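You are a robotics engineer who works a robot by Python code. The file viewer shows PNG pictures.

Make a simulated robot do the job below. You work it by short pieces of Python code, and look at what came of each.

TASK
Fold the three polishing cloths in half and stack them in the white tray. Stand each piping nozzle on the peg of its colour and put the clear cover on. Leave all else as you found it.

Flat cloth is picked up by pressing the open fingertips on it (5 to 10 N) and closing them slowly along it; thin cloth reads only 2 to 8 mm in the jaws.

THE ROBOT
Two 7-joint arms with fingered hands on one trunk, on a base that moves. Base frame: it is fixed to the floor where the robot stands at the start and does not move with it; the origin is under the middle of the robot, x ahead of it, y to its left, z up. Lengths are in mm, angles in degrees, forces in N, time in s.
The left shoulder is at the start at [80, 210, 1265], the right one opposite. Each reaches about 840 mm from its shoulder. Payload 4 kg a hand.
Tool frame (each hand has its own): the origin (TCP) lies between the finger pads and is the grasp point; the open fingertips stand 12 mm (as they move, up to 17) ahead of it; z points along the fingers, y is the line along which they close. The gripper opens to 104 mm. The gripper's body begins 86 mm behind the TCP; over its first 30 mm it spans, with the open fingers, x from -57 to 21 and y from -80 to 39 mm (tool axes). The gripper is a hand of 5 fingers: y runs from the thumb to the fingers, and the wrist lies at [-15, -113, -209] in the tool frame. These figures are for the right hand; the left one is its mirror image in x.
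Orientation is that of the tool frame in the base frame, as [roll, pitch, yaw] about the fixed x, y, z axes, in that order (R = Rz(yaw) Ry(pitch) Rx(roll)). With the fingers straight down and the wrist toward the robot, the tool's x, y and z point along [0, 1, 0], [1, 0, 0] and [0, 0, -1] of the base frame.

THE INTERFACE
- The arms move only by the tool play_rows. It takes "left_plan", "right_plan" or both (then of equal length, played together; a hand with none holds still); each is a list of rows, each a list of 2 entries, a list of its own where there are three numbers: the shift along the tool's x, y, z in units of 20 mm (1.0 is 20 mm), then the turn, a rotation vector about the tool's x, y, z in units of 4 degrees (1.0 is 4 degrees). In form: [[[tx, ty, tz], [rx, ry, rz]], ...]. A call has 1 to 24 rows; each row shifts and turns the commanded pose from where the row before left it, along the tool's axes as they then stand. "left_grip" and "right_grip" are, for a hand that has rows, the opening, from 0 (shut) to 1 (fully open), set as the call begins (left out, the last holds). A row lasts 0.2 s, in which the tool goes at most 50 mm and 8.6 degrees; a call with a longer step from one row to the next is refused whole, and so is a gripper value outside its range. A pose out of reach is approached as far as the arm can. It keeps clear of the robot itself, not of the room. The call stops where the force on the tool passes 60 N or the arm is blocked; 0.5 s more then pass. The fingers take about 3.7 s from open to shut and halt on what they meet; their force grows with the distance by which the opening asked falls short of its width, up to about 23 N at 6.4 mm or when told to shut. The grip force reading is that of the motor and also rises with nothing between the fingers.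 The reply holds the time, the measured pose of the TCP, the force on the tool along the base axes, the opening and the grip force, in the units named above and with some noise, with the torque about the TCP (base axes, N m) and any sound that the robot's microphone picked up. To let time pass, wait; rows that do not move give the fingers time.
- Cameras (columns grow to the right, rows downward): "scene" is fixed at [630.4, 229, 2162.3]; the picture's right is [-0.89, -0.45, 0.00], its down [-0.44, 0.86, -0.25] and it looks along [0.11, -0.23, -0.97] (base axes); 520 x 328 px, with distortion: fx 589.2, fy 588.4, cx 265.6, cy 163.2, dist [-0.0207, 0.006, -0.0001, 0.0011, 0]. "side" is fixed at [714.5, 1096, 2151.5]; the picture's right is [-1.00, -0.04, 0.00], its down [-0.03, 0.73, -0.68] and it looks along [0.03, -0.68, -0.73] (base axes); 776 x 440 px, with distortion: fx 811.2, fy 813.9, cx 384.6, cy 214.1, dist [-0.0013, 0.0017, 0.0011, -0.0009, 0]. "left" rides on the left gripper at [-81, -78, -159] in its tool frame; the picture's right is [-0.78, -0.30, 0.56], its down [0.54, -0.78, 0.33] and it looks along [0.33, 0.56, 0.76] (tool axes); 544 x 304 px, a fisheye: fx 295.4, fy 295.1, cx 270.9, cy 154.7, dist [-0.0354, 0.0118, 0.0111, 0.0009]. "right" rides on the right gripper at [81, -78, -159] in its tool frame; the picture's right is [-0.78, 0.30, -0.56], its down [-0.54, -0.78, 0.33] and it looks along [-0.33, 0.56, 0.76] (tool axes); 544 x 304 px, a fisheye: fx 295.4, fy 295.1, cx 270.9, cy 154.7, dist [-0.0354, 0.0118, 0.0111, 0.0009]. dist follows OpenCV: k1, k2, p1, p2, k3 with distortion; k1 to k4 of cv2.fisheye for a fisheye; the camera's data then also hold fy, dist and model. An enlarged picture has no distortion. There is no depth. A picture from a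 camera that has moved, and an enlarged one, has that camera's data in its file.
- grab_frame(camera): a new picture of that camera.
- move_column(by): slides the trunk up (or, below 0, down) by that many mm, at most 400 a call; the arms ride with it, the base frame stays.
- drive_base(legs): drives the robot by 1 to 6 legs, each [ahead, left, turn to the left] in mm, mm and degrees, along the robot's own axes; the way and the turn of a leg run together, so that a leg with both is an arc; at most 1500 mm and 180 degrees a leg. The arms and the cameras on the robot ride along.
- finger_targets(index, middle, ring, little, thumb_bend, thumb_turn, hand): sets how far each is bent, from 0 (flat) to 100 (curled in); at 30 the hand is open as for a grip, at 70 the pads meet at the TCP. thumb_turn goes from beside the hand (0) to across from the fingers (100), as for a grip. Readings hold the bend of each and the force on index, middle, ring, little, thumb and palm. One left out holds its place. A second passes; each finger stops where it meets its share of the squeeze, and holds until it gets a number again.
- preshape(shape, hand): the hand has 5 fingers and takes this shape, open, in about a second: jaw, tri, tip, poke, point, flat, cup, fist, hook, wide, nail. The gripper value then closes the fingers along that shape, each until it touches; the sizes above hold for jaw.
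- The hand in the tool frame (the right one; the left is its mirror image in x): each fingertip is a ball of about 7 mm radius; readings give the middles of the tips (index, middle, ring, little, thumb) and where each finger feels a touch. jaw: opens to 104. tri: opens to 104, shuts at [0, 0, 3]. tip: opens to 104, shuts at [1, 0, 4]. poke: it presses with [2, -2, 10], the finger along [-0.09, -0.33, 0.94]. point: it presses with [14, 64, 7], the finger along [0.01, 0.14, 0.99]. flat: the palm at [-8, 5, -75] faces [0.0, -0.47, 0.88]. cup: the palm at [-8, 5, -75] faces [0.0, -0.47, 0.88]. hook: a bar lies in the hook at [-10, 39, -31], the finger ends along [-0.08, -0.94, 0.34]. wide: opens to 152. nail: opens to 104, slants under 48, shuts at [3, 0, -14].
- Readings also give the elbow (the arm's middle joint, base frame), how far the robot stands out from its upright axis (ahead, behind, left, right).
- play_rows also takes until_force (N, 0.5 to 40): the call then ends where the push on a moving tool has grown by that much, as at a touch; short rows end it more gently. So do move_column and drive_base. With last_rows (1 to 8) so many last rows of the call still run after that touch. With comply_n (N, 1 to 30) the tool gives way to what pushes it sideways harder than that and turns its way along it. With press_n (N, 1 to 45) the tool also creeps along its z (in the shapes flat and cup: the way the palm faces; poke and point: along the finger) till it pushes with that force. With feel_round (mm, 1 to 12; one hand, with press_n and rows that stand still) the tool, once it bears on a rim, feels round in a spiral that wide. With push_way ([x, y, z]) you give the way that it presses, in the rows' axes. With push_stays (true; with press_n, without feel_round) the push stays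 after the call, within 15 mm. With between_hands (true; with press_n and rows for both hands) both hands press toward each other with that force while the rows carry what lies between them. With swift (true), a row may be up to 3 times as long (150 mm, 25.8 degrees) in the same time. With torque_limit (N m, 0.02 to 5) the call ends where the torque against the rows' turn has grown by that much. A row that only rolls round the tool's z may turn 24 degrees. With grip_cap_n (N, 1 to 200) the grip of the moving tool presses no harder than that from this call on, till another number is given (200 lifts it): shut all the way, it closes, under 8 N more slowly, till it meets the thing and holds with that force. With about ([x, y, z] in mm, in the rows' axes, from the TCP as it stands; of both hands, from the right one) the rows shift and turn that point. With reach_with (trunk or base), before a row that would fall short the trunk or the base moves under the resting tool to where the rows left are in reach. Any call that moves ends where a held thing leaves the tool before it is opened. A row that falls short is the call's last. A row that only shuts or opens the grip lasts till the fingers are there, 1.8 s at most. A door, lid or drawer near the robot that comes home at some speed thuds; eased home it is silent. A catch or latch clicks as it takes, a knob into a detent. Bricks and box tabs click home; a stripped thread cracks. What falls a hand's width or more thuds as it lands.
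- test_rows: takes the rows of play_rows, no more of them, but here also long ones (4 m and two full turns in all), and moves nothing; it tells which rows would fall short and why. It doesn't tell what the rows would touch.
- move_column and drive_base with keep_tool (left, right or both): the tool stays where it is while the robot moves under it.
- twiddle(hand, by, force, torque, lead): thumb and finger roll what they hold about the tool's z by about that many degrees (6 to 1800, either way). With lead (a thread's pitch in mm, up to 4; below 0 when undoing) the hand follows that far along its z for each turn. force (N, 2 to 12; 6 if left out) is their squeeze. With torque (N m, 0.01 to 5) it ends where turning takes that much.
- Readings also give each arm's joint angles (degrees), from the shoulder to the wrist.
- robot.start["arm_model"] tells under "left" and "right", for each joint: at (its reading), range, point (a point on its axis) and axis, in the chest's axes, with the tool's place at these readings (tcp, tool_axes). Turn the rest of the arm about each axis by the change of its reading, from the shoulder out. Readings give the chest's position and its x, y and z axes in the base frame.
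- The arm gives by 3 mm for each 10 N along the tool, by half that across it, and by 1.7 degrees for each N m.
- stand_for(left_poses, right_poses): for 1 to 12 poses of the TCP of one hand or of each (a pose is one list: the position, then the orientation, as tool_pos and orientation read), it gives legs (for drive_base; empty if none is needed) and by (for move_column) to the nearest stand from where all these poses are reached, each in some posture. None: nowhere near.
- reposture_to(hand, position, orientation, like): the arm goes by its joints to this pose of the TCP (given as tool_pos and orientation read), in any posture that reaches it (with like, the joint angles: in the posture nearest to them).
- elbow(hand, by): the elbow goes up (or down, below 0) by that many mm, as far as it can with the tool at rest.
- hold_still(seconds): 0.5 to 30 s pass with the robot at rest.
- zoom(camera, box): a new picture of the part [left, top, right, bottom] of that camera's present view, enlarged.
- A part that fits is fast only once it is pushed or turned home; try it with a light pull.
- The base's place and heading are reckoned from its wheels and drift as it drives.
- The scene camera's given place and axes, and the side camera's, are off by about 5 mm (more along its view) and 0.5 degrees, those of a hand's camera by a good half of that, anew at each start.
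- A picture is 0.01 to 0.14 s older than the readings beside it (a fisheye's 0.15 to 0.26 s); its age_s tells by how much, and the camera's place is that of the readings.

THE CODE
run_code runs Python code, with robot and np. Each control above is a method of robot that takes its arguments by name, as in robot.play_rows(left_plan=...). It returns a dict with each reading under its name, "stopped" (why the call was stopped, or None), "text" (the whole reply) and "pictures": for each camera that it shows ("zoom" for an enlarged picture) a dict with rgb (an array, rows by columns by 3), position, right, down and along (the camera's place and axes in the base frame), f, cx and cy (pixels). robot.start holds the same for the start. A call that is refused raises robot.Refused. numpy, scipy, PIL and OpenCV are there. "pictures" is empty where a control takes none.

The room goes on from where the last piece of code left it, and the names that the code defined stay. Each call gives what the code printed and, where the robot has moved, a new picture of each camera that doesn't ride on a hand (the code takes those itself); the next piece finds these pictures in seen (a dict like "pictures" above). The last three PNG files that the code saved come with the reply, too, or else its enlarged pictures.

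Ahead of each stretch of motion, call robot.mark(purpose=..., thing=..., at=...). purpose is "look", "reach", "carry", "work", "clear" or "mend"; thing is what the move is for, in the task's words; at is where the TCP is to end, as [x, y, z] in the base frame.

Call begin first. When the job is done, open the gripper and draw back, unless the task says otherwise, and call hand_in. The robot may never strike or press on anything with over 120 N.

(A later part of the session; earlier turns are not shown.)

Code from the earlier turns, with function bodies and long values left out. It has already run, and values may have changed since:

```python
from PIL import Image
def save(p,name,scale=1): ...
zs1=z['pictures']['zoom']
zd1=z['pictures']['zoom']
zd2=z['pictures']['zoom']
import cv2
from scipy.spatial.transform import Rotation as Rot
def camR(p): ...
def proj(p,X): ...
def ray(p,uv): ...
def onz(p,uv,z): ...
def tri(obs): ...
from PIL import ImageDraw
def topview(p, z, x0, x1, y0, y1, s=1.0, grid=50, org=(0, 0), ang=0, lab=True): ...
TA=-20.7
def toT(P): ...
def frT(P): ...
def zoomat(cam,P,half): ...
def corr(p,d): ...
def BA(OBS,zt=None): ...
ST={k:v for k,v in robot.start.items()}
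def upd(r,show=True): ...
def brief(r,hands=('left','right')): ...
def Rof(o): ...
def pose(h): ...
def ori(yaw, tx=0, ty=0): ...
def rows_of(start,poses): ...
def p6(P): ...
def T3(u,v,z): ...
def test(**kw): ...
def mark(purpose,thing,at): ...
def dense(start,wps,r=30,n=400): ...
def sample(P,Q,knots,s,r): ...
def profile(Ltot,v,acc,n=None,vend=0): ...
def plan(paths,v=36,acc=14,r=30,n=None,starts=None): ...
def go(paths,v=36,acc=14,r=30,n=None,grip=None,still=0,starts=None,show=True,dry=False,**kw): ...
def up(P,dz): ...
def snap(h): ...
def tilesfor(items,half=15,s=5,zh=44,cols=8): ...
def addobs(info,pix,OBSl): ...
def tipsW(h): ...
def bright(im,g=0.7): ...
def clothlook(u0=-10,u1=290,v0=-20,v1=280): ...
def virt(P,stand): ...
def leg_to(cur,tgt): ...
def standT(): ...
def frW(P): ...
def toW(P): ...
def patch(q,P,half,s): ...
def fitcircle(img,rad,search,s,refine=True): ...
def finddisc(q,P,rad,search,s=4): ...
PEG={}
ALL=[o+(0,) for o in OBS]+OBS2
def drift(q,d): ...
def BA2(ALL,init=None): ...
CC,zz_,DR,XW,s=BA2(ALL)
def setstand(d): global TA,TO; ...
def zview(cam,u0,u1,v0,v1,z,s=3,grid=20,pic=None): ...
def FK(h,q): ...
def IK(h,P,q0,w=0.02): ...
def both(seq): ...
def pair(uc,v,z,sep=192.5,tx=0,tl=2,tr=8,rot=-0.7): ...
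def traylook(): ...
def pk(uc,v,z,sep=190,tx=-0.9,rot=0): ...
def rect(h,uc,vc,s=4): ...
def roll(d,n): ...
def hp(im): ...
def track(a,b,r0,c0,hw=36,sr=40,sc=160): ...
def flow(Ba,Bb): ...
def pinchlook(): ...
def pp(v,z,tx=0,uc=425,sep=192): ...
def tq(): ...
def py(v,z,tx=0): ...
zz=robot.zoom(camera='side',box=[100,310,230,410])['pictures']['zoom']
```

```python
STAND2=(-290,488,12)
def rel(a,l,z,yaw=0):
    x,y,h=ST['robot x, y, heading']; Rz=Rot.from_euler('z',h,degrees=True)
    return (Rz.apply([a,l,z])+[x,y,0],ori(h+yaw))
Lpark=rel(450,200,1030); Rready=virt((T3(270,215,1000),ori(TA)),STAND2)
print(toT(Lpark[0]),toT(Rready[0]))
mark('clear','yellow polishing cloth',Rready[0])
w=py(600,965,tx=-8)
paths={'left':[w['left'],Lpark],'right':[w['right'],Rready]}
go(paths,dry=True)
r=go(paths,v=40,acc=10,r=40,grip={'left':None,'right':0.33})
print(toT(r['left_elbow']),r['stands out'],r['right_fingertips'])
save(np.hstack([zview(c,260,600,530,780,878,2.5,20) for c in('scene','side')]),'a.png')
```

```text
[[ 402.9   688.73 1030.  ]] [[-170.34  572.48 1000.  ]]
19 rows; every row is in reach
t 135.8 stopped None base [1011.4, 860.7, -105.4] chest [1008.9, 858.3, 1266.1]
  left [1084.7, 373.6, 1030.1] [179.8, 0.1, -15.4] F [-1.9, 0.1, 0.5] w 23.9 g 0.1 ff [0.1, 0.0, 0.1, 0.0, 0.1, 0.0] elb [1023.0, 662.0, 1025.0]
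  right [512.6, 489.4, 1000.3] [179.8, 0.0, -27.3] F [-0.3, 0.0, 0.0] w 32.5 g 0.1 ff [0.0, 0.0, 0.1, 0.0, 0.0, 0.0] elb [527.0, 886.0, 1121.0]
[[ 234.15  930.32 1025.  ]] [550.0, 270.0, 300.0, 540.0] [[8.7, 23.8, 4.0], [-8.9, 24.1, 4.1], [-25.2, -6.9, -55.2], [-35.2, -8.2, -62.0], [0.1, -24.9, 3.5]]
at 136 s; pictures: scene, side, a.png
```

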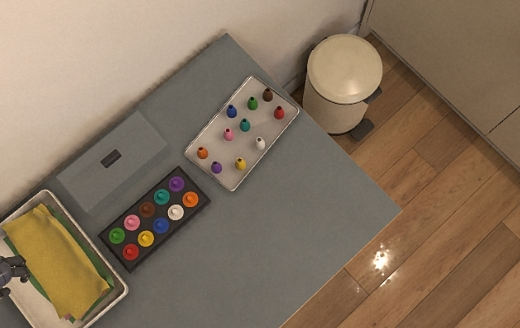

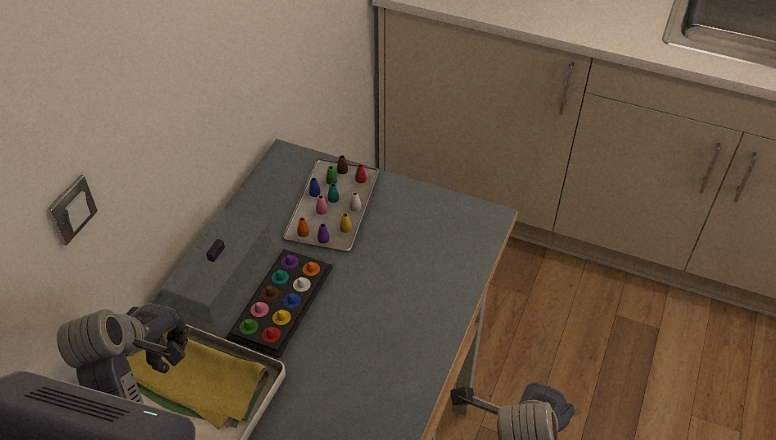

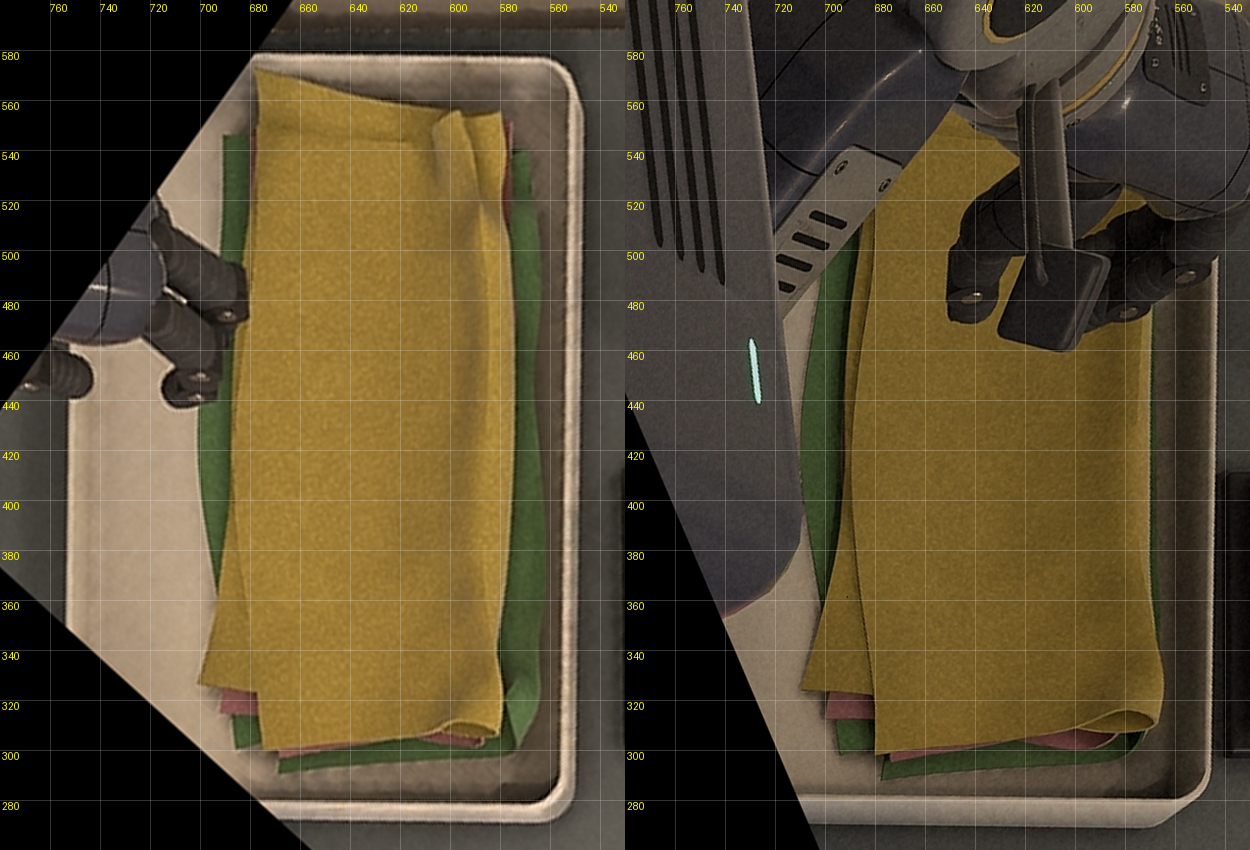

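```python
mark('reach','piping nozzles',T3(270,215,1000))
w1=(-190,1105,-50); w2=(-385,790,-12); w3=(-296,488,12)
r=upd(robot.drive_base(legs=[leg_to(standT(),w1),leg_to(w1,w2),leg_to(w2,w3)])); print(standT(),r['stands out'])
R5=snap('right');L5=snap('left'); save(bright(np.vstack([L5['rgb'],R5['rgb']])),'c.png',2)
save(zview('right',200,620,-20,560,876,2,20),'a.png')
```

```text
t 142.6 stopped None base [359.3, 470.1, -11.5] chest [362.2, 467.1, 1266.1]
  left [839.1, 582.3, 1030.1] [179.8, 0.0, 79.3] F [0.6, -0.9, -0.1] w 23.9 g 0.0 ff [0.0, 0.0, 0.0, 0.0, 0.1, 0.0] elb [556.0, 498.0, 1025.0]
  right [770.5, 2.7, 1000.2] [179.8, 0.0, 67.4] F [0.2, 0.3, 0.4] w 32.5 g 0.1 ff [0.0, 0.0, 0.0, 0.0, 0.0, 0.0] elb [374.0, -15.0, 1121.0]
(np.float64(-302.99282650230657), np.float64(495.8156069746265), np.float64(11.343353853320078)) [550.0, 270.0, 300.0, 540.0]
at 143 s; pictures: scene, side, c.png, a.png
```

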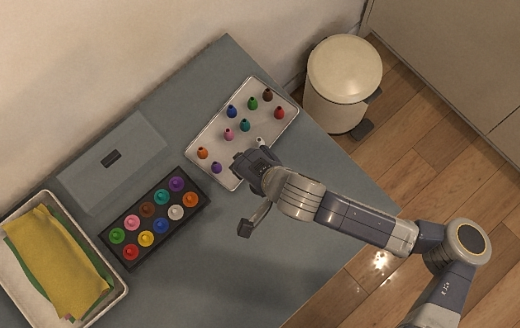

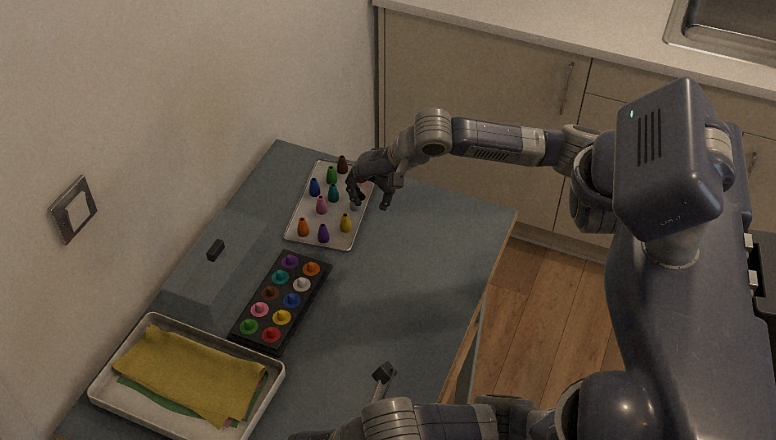

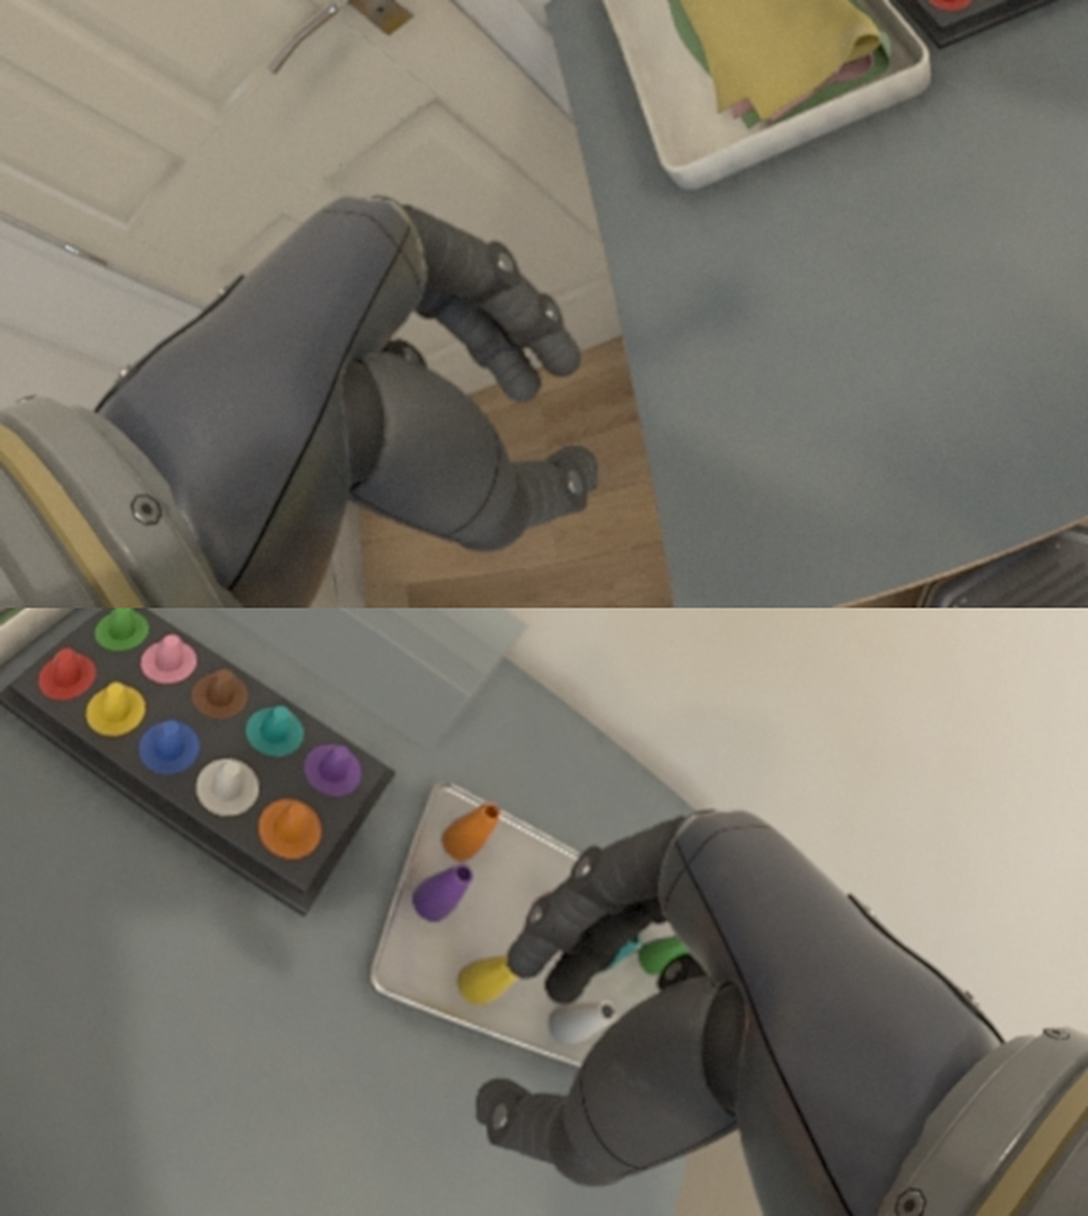

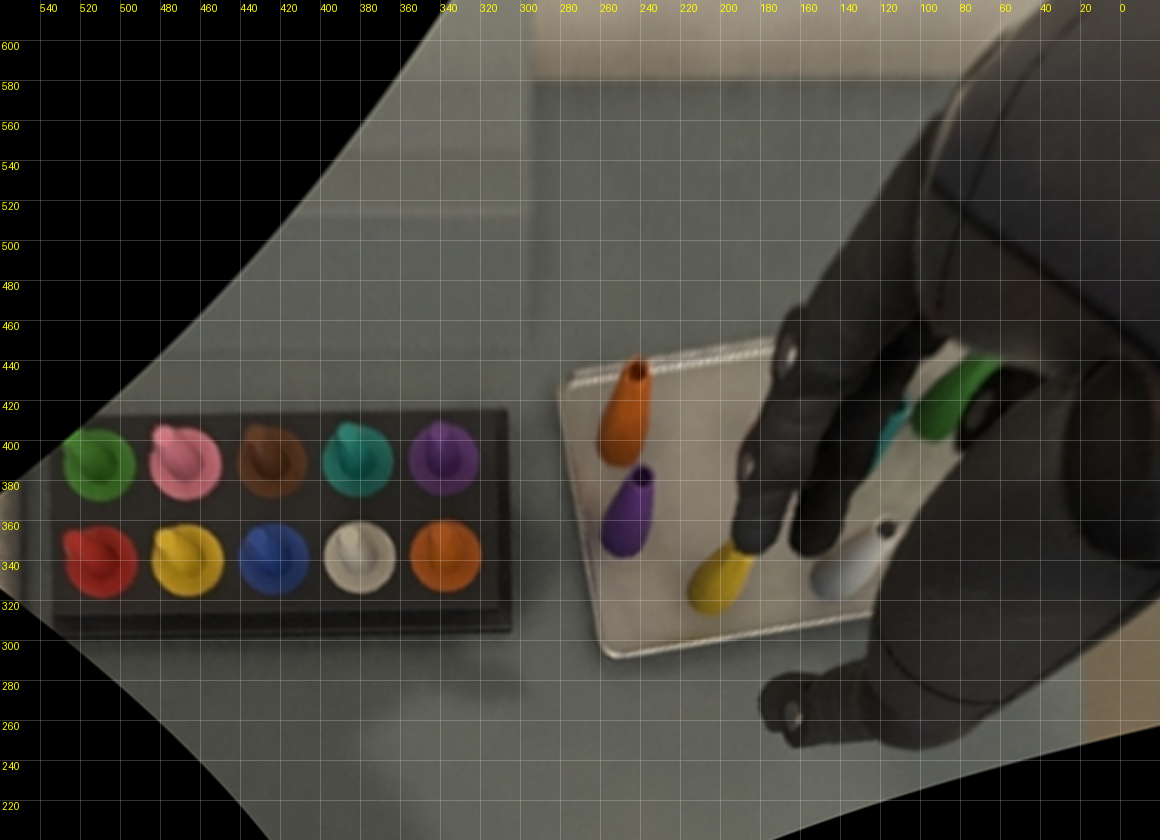

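```python
MAP={n:toW(X)[0] for n,X in XW.items()}
rows=[];row=[];NEW=[]
for c in PEG:
    P=frT(MAP['p_'+c]+[4,10,0])[0]; pic=zoomat('right',P,44); q=corr(pic,CC['right'])
    X,rr,im=finddisc(q,P,17.7,5); row.append(im); NEW.append(('right',pic,'p_'+c,proj(q,X)[0],2))
rows.append(np.hstack(row)); row=[]
for c in('orange','purple','white'):
    P=frT(MAP['n_'+c]+[4,10,0])[0]; pic=zoomat('right',P,44); q=corr(pic,CC['right'])
    X,rr,im=finddisc(q,P,4.7,4,s=8); row.append(im); NEW.append(('right',pic,'n_'+c,proj(q,X)[0],2)); print(c,toT(X)[0]-MAP['n_'+c],rr)
while len(row)<10: row.append(np.zeros_like(row[0]))
rows.append(np.hstack(row))
# nozzle tips again in the side camera (start picture) and scene camera (start picture), by circle fit
REF=[]
for cam,pic in(('scene',zs1),('side',zd1)):
    q=corr(pic,CC[cam]); row=[]
    for c in PEG:
        P=XW['n_'+c].copy(); P[2]=905.8
        X,rr,im=finddisc(q,P,4.7,1.5,s=8); row.append(im); REF.append((cam,pic,'n_'+c,proj(q,X)[0],0))
    rows.append(np.hstack(row))
save(np.vstack(rows),'a.png')
# profile: rectify the side picture on an upright plane through the purple nozzle
def upright(q,P,half=25,h0=-50,h1=8,s=10):
    d=P-q['position']; d[2]=0; d/=np.linalg.norm(d); e=np.array([d[1],-d[0],0])
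    a=np.arange(-half,half,1/s); b=np.arange(h1,h0,-1/s); A,B=np.meshgrid(a,b)
    X=P+A.ravel()[:,None]*e+B.ravel()[:,None]*[0,0,1]; uv=proj(q,X).astype(np.float32)
    im=Image.fromarray(bright(cv2.remap(q['rgb'],uv[:,0].reshape(A.shape),uv[:,1].reshape(A.shape),cv2.INTER_CUBIC))); dd=ImageDraw.Draw(im,'RGBA')
    for x in range(-half,half,5): dd.line([((x+half)*s,0),((x+half)*s,im.height)],fill=(255,255,255,70)); dd.text(((x+half)*s,0),str(x))
    for z in range(h0,h1,5): dd.line([(0,(h1-z)*s),(im.width,(h1-z)*s)],fill=(255,255,255,70)); dd.text((0,(h1-z)*s),str(z))
    return np.array(im)
qd=corr(zd1,CC['side']); qd2=corr(zd2,CC['side'])
save(np.hstack([upright(qd,XW['n_purple']),upright(qd,XW['n_white']),upright(qd2,XW['p_white']+[0,0,30])]),'b.png')
```

```text
orange [6.03 9.55 0.  ] 4.7940000000000005
purple [5.41 8.97 0.  ] 4.7
white [6.05 8.48 0.  ] 4.7
at 143 s; pictures: a.png, b.png
```

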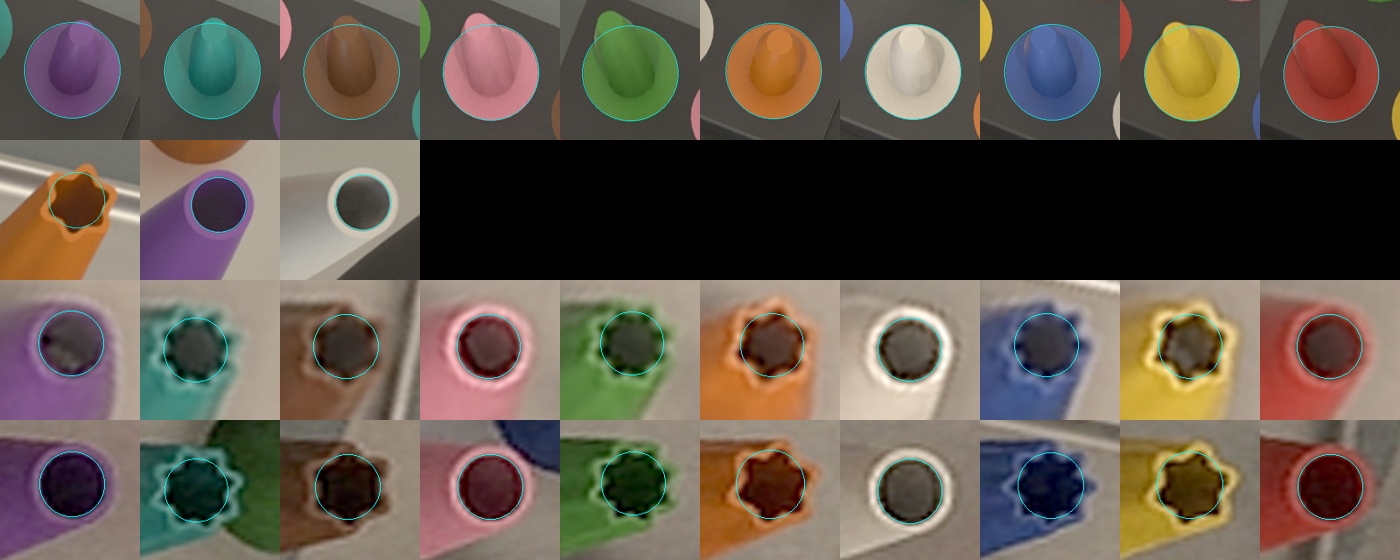

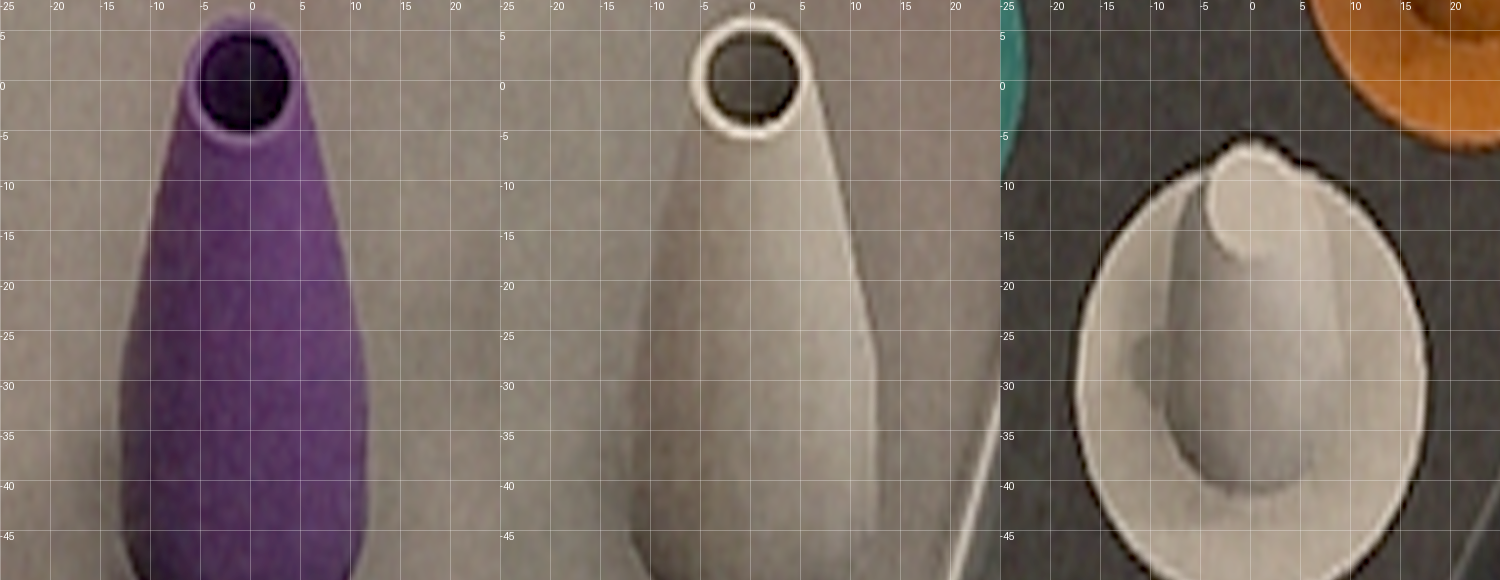

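```python
ALL=[o for o in ALL if not(o[0] in('scene','side') and o[2][:2]=='n_')]+REF+NEW
DR[2]=DR[1]+np.array([-7,-8,0.3])
CC,zz_,DR,XW,s=BA2(ALL); print(CC,zz_,DR,s.cost)
setstand(DR[2]); print(standT())
MAP={n:toW(X)[0] for n,X in XW.items()}
for c in PEG: print(c,MAP['n_'+c],MAP['p_'+c])
def told2w(P): return frW(toT(P))
hr=zoomat('right',pose('right')[0]+[0,0,15],110); 
hs=zoomat('side',told2w(pose('right')[0])[0]+[0,0,30],64)
save(bright(hr['rgb'],.55),'a.png',2); save(bright(hs['rgb'],.5),'b.png',1.5)
```

```text
{'scene': array([ 0.47, -2.44,  2.27,  0.36, -0.09, -0.01]), 'side': array([ 2.57, -3.08, -5.12, -0.01,  0.04, -0.02]), 'left': array([-0.45,  0.41,  2.59, -0.18,  0.08, -0.39]), 'right': array([ 0.45, -1.07,  6.2 , -0.11, -0.08,  0.26])} [861.49 876.3 ] {1: array([13.62,  4.1 ,  2.12]), 2: array([ 7.81, -2.72,  1.61])} 10.729662284181515
(np.float64(-305.672305143284), np.float64(493.0342637396455), np.float64(10.813843101174353))
purple [354.6  236.67 906.11] [385.34 328.33 876.31]
teal [386.11 122.25 906.01] [384.94 371.21 876.3 ]
brown [405.55  33.71 905.93] [384.59 414.17 876.3 ]
pink [394.04 164.89 906.16] [384.24 457.06 876.31]
green [413.39  74.19 906.1 ] [383.85 500.1  876.3 ]
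orange [401.83 238.05 905.87] [337.39 327.85 876.29]
white [330.75 127.2  905.81] [337.   370.85 876.3 ]
blue [431.66 123.26 906.57] [336.67 413.74 876.32]
yellow [324.59 191.45 905.71] [336.3  456.67 876.3 ]
red [355.4   43.74 905.94] [335.91 499.62 876.29]
at 143 s; pictures: a.png, b.png
```

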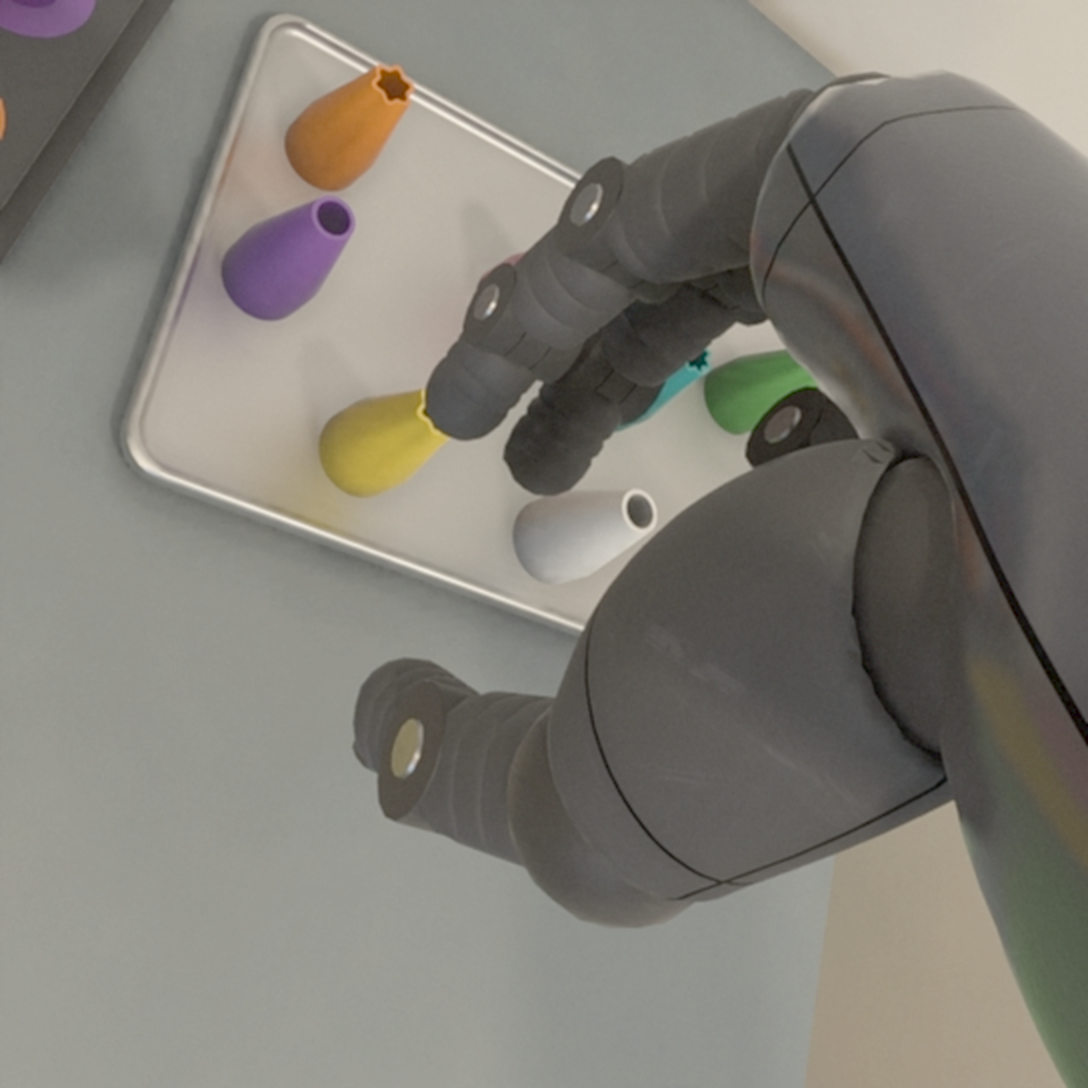

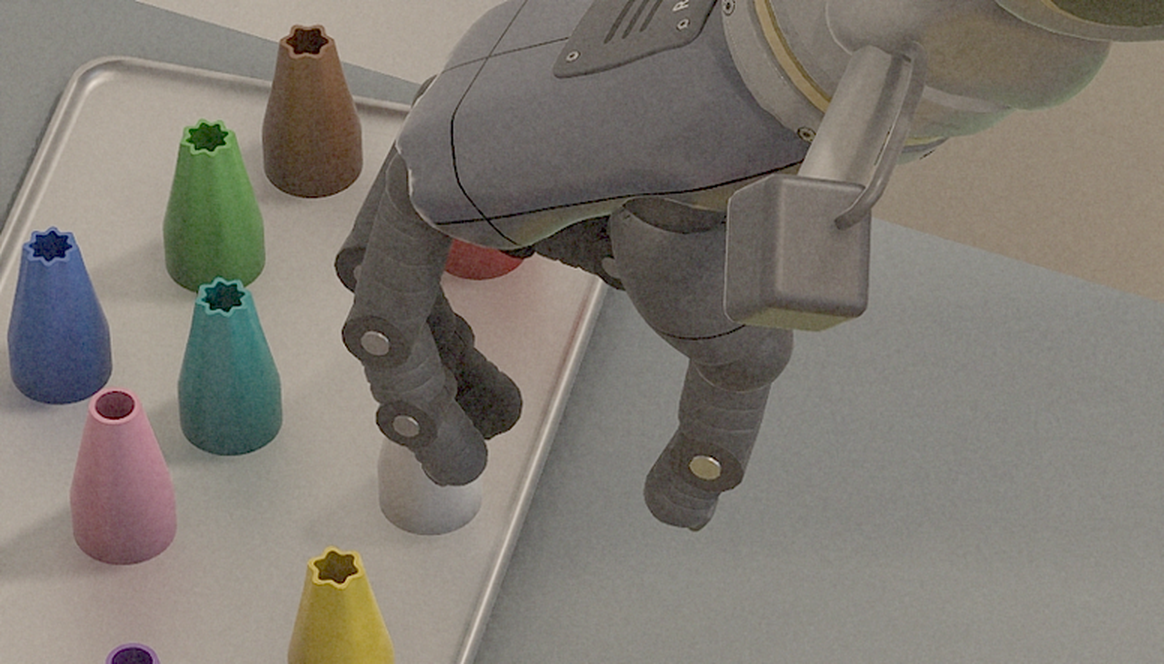

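```python
qa=drift(corr(hr,CC['right']),DR[2]); qb=corr(hs,CC['side'])
p,Q=pose('right')
for nm,a,b in(('index PIP',(587,204),(375,343)),('index DIP',(487,301),(406,426)),('thumb IP',(407,747),(705,467)),('index tip',(468,397),(454,453)),('middle tip',(548,451),(490,406)),('thumb tip',(408,712),(679,492)),('thumb MCP',(615,822),(742,343))):
    X,e=tri([(qa,np.array(a)/2),(qb,np.array(b)/1.5)]); print(nm,Q.inv().apply(frT(toW(X))[0]-p),e)
print(ST['right_fingertips'])
```

```text
index PIP [ 19.55  36.98 -35.26] [0.1, 0.1]
index DIP [ 18.27  30.99 -11.1 ] [0.0, 0.0]
thumb IP [ 10.36 -35.54 -18.71] [0.0, 0.0]
index tip [ 9.07 24.06  3.55] [0.2, 0.2]
middle tip [-7.5  23.25  3.7 ] [0.3, 0.3]
thumb tip [  1.81 -25.73   1.52] [0.2, 0.2]
thumb MCP [  3.34 -41.54 -52.26] [0.7, 0.7]
[[8.7, 23.8, 4.0], [-8.9, 24.1, 4.1], [-25.2, -6.9, -55.2], [-35.2, -8.2, -62.0], [0.1, -24.9, 3.5]]
at 143 s; pictures: none, as the robot has not moved
```

```python
def handpts(w):
    d=(w-32.5)/2
    ch=[([(0,-25-d,2.5),(1,-35.5-.65*d,-18.7),(2,-41.5-.3*d,-52)],[8.5,9.3,13]),
        ([(9,24+d,4),(11,31+.75*d,-11),(12,37+.45*d,-35)],[7.3,7.8,8.7]),
        ([(-9,24+d,4),(-9,36+.75*d,-8),(-9,49+.45*d,-32)],[7.3,7.8,8.7])]
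    P=[];Rr=[]
    for pts_,rs in ch:
        for i in range(2):
            for t in np.linspace(0,1,7): P.append(np.array(pts_[i])*(1-t)+np.array(pts_[i+1])*t); Rr.append(rs[i]*(1-t)+rs[i+1]*t)
    return np.array(P),np.array(Rr)
DEPTH=15.; CY=1.8
def clearance(c,yaw,others,w=25):
    P,Rr=handpts(w); Q=ori(yaw); X=Q.apply(P-[0,CY,3.3])+[c[0],c[1],-DEPTH]
    zs=np.linspace(-44,0,23); rs=np.minimum(12.5,6-zs*.213); m=99
    for o in others:
        rad=np.hypot(X[:,0]-o[0],X[:,1]-o[1])
        d=np.hypot(np.maximum(rad[:,None]-rs,0),X[:,2:3]-zs).min(1)-Rr; m=min(m,d.min())
    return m
ORDER=['purple','pink','teal','green','brown','orange','white','blue','yellow','red']
ys=np.arange(-50,51,10)
print('yaw',ys)
for i,c in enumerate(ORDER):
    a=[clearance(MAP['n_'+c],y,[MAP['n_'+o] for o in ORDER[i+1:]]) for y in ys]
    b=[clearance(MAP['p_'+c],y,[MAP['p_'+o] for o in ORDER[:i]]) for y in ys]
    print(c,'pick ',np.round(a).astype(int)); print(' '*len(c),'place',np.round(b).astype(int))
```

```text
yaw [-50 -40 -30 -20 -10   0  10  20  30  40  50]
purple pick  [12  8  5  4  5  2 -2 -2  1  6  7]
       place [99 99 99 99 99 99 99 99 99 99 99]
pink pick  [ 9  6  6  8 13 18 23 19 15 11  8]
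     place [78 84 91 95 99 99 99 99 99 95 89]
teal pick  [ 5  5  3  2  4  1 -3 -3  0  5 10]
     place [ 3  8 11 14 18 21 25 23 19 15 11]
green pick  [ 7 10 13 17 20 23 19 15 12 10  6]
      place [ 4  8 11 14 18 21 25 23 19 15 12]
brown pick  [18 13  8  5  3  4  8 13 18 23 27]
      place [ 4  8 11 14 18 21 18 15 11  8  4]
orange pick  [63 66 62 59 54 48 44 41 40 40 42]
       place [12  8  6  5  6  2 -1 -1  2  7 12]
white pick  [25 31 36 40 44 43 39 36 33 29 25]
      place [ 4  8  5  5  6  2 -1 -1  3  7 12]
blue pick  [78 75 75 75 78 75 70 65 61 59 59]
     place [ 4  8  5  5  6  2 -1 -1  2  7 11]
yellow pick  [95 99 99 99 99 99 99 99 99 99 99]
       place [ 4  8  5  5  6  2 -1 -1  2  7 12]
red pick  [99 99 99 99 99 99 99 99 99 99 99]
    place [ 4  8  5  5  6  2 -1 -1  2  7 12]
at 143 s; pictures: none, as the robot has not moved
```

```python
cols=list(PEG); ys=np.arange(-35,11,5)
Cn=np.array([[[clearance(MAP['n_'+c],y,[MAP['n_'+o]]) if o!=c else 99 for y in ys] for o in cols] for c in cols])
Cp=np.array([[[clearance(MAP['p_'+c],y,[MAP['p_'+o]]) if o!=c else 99 for y in ys] for o in cols] for c in cols])
def pen(cl): return np.maximum(0,12-cl)**2
best={0:(0,[])}
for m in range(1024):
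    if m not in best: continue
    done=[i for i in range(10) if m>>i&1]
    for i in range(10):
        if m>>i&1: continue
        rest=[j for j in range(10) if not m>>j&1]
        a=Cn[i][rest].min(0); b=Cp[i][done+[i]].min(0)
        cost=pen(a)[:,None]+pen(b)[None,:]+0.15*np.abs(ys[:,None]-ys[None,:])+0.1*np.abs(ys[:,None]+22)+0.1*np.abs(ys[None,:]+22)
        k,l=np.unravel_index(cost.argmin(),cost.shape); t=best[m][0]+cost[k,l]+0.002*len(rest)*(500-MAP['n_'+cols[i]][1])*.1; n=m|1<<i
        if n not in best or t<best[n][0]: best[n]=(t,best[m][1]+[(cols[i],int(ys[k]),int(ys[l]),round(a[k],1),round(b[l],1))])
PLAN=best[1023][1]
for x in PLAN: print(x)
ZG=906-DEPTH+3.3; DZ=876.3-862
def gp(P,yaw,z):
    Q=ori(TA+yaw); return (T3(P[0],P[1],z)-Q.apply([0,CY,0]),Q)
for k in (0,5):
    seq=[]
    for c,y1,y2,_,_ in PLAN[k:k+5]: seq+=[gp(MAP['n_'+c],y1,ZG),gp(MAP['p_'+c],y2,ZG+DZ)]
    print(robot.test_rows(right_plan=rows_of(pose('right'),seq))['text'][:300])
```

```text
('orange', -30, -30, np.float64(11.6), np.float64(99.0))
('yellow', -20, -20, np.float64(22.3), np.float64(95.5))
('blue', -30, -30, np.float64(10.0), np.float64(18.9))
('pink', -30, -30, np.float64(15.0), np.float64(11.5))
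('white', -20, -20, np.float64(12.4), np.float64(14.3))
('brown', -35, -35, np.float64(10.6), np.float64(13.8))
('red', -20, -20, np.float64(26.7), np.float64(13.3))
('green', -30, -30, np.float64(15.6), np.float64(11.2))
('teal', -30, -30, np.float64(79.8), np.float64(11.5))
('purple', -30, -30, np.float64(99.0), np.float64(11.6))
every row is in reach
right fingertips at the last pose, as now bent (base frame): [[930.0, 104.0, 905.0], [918.0, 92.0, 905.0], [884.0, 100.0, 964.0], [876.0, 93.0, 971.0], [888.0, 131.0, 906.0]]
every row is in reach
right fingertips at the last pose, as now bent (base frame): [[957.0, 43.0, 905.0], [943.0, 32.0, 905.0], [911.0, 47.0, 964.0], [901.0, 41.0, 971.0], [920.0, 76.0, 906.0]]
at 143 s; pictures: scene, side
```

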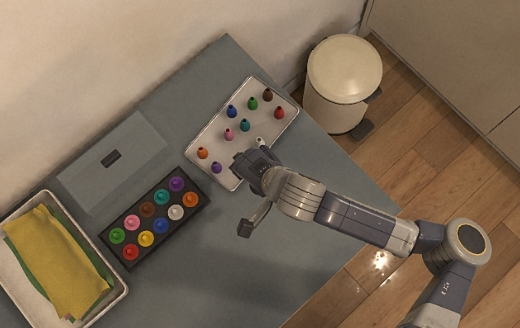

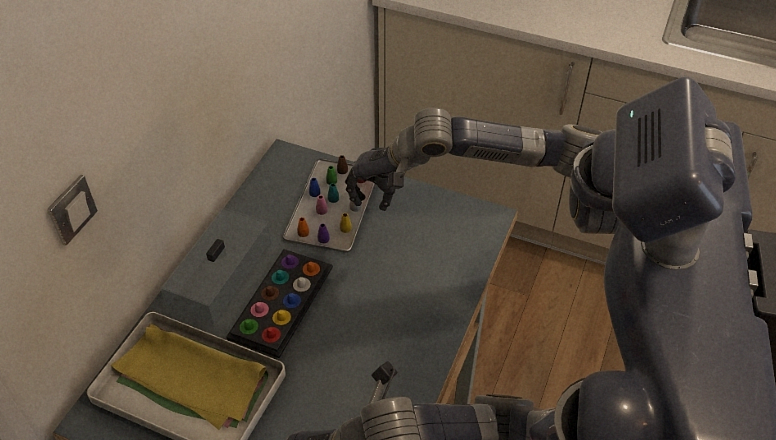

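```python
GO=0.27
def meas(name,P,rad,search=3,s=8):
    pic=zoomat('right',P,44); q=corr(pic,CC['right']); X,rr,im=finddisc(q,P,rad,search,s=s); return X,im
def near_nozzle(c,yaw,via=None):
    G=gp(MAP['n_'+c],yaw,ZG); mark('reach',c+' piping nozzle',G[0])
    wps=([] if via is None else via)+[up(G,32)]
    r=go({'right':wps},v=42,acc=14,r=30,grip=GO,show=False)
    X,im=meas(c,T3(*MAP['n_'+c][:2],906),4.7); d=toT(X)[0][:2]-MAP['n_'+c][:2]
    print(c,'seen minus map',d,'hand off',(pose('right')[0]-up(G,32)[0]),'w',ST['right_width'],r['stopped'])
    return d,im
c,y1,y2=PLAN[0][:3]
d,im=near_nozzle(c,y1)
save(im,'a.png',3); save(bright(zoomat('right',pose('right')[0]-[0,0,20],90)['rgb']),'b.png',1.5)
```

```text
orange seen minus map [ 4.05 -0.39] hand off [ 0.29 -0.6   0.  ] w 28.3 None
at 145 s; pictures: scene, side, a.png, b.png
```

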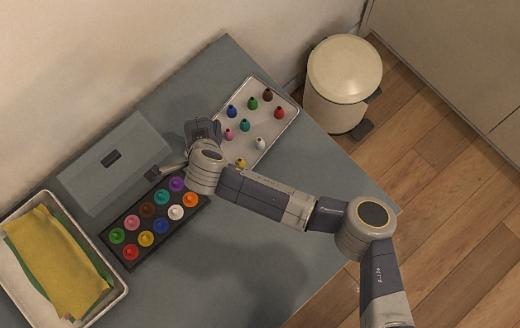

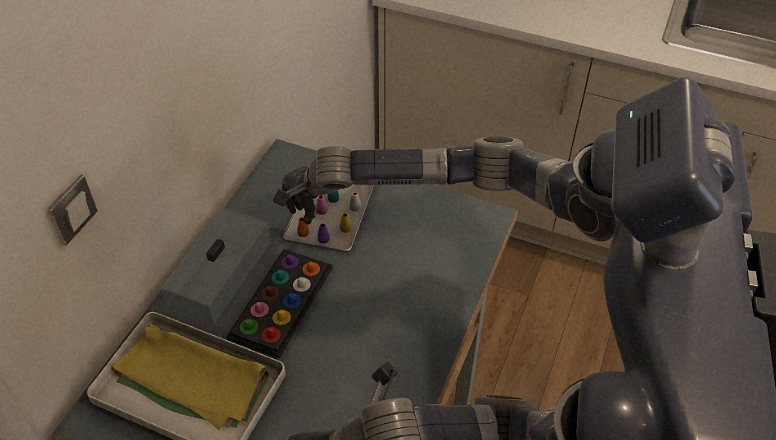

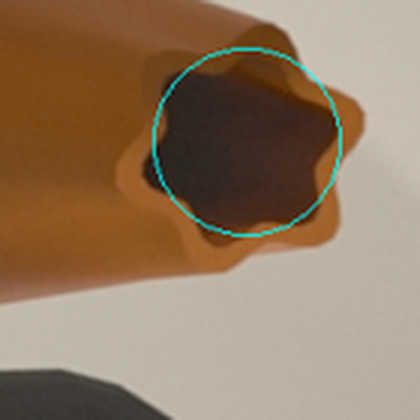

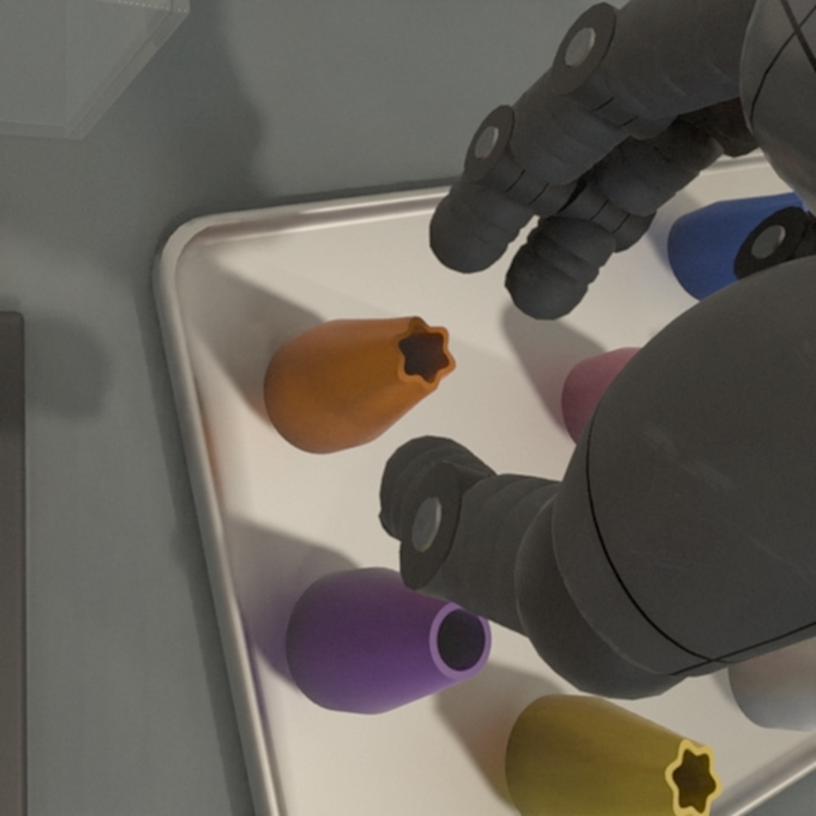

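```python
row=[];NEW2=[]
for n,rad,sr,s_ in(('n_orange',5.2,5,8),('n_purple',4.7,5,8),('n_yellow',4.7,5,8),('p_purple',17.7,5,4),('p_orange',17.7,5,4),('p_teal',17.7,5,4),('p_white',17.7,5,4),('p_blue',17.7,5,4)):
    P=frT(MAP[n])[0]; pic=zoomat('right',P,44); q=corr(pic,CC['right']); X,rr,im=finddisc(q,P,rad,sr,s=s_); row.append(im)
    X0=onz(pic,proj(q,X),P[2])
    print(n,toT(X)[0]-MAP[n],'uncorrected',toT(X0)[0]-MAP[n],pic['position'],pic['age_s']); NEW2.append(('right',pic,n,proj(q,X)[0],2))
save(np.hstack(row),'a.png',1.3)
hs=zoomat('side',told2w(pose('right')[0])[0],64); hr=zoomat('right',pose('right')[0]+[0,0,15],110)
I=Image.fromarray(bright(hs['rgb'],.5)).resize((1164,664),Image.LANCZOS); dd=ImageDraw.Draw(I)
for X in tipsW('right')[[0,1,4]]:
    q=corr(hs,CC['side']); Xw=told2w(X)[0]; uv=proj(q,Xw)[0]*1.5; rr=7.5*1.5*q['f']/np.linalg.norm(Xw-q['position']); dd.ellipse([uv[0]-rr,uv[1]-rr,uv[0]+rr,uv[1]+rr],outline=(0,255,255))
I.save('b.png')
I=Image.fromarray(bright(hr['rgb'],.55)).resize((1088,1088),Image.LANCZOS); dd=ImageDraw.Draw(I)
for X in tipsW('right')[[0,1,4]]:
    for q,col in((corr(hr,CC['right']),(0,255,255)),(hr,(255,0,0))):
        uv=proj(q,X)[0]*2; rr=7.5*2*q['f']/((X-q['position'])@q['along']); dd.ellipse([uv[0]-rr,uv[1]-rr,uv[0]+rr,uv[1]+rr],outline=col)
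I.save('c.png'); print(ST['right_fingertips'],ST['chest axes'],ST['chest position'])
```

```text
n_orange [ 3.7  -0.32  0.  ] uncorrected [1.83 0.38 0.  ] [ 933.2   77.8 1085.4] 0.237
n_purple [4.19 0.32 0.  ] uncorrected [1.14 0.77 0.  ] [ 933.2   77.8 1085.4] 0.237
n_yellow [3.24 0.79 0.  ] uncorrected [-0.45 -0.17  0.  ] [ 933.2   77.8 1085.4] 0.237
p_purple [ 4.61 -0.7   0.  ] uncorrected [1.88 2.19 0.  ] [ 933.2   77.8 1085.4] 0.237
p_orange [ 4.96 -0.23  0.  ] uncorrected [1.25 2.45 0.  ] [ 933.2   77.8 1085.4] 0.237
p_teal [ 5.   -0.87  0.  ] uncorrected [2.08 2.87 0.  ] [ 933.2   77.8 1085.4] 0.237
p_white [ 5.34 -0.62  0.  ] uncorrected [1.47 2.92 0.  ] [ 933.2   77.8 1085.4] 0.237
p_blue [ 5.58 -0.95  0.  ] uncorrected [1.56 3.39 0.  ] [ 933.2   77.8 1085.4] 0.237
[[8.9, 21.0, 4.4], [-8.7, 21.6, 3.6], [-25.2, -6.9, -55.2], [-37.3, -8.0, -61.8], [0.2, -21.4, 2.6]] [[0.9809, -0.1947, -0.0027], [0.1947, 0.9809, 0.001], [0.0024, -0.0015, 1.0]] [363.0, 467.5, 1266.5]
at 145 s; pictures: a.png, b.png, c.png
```

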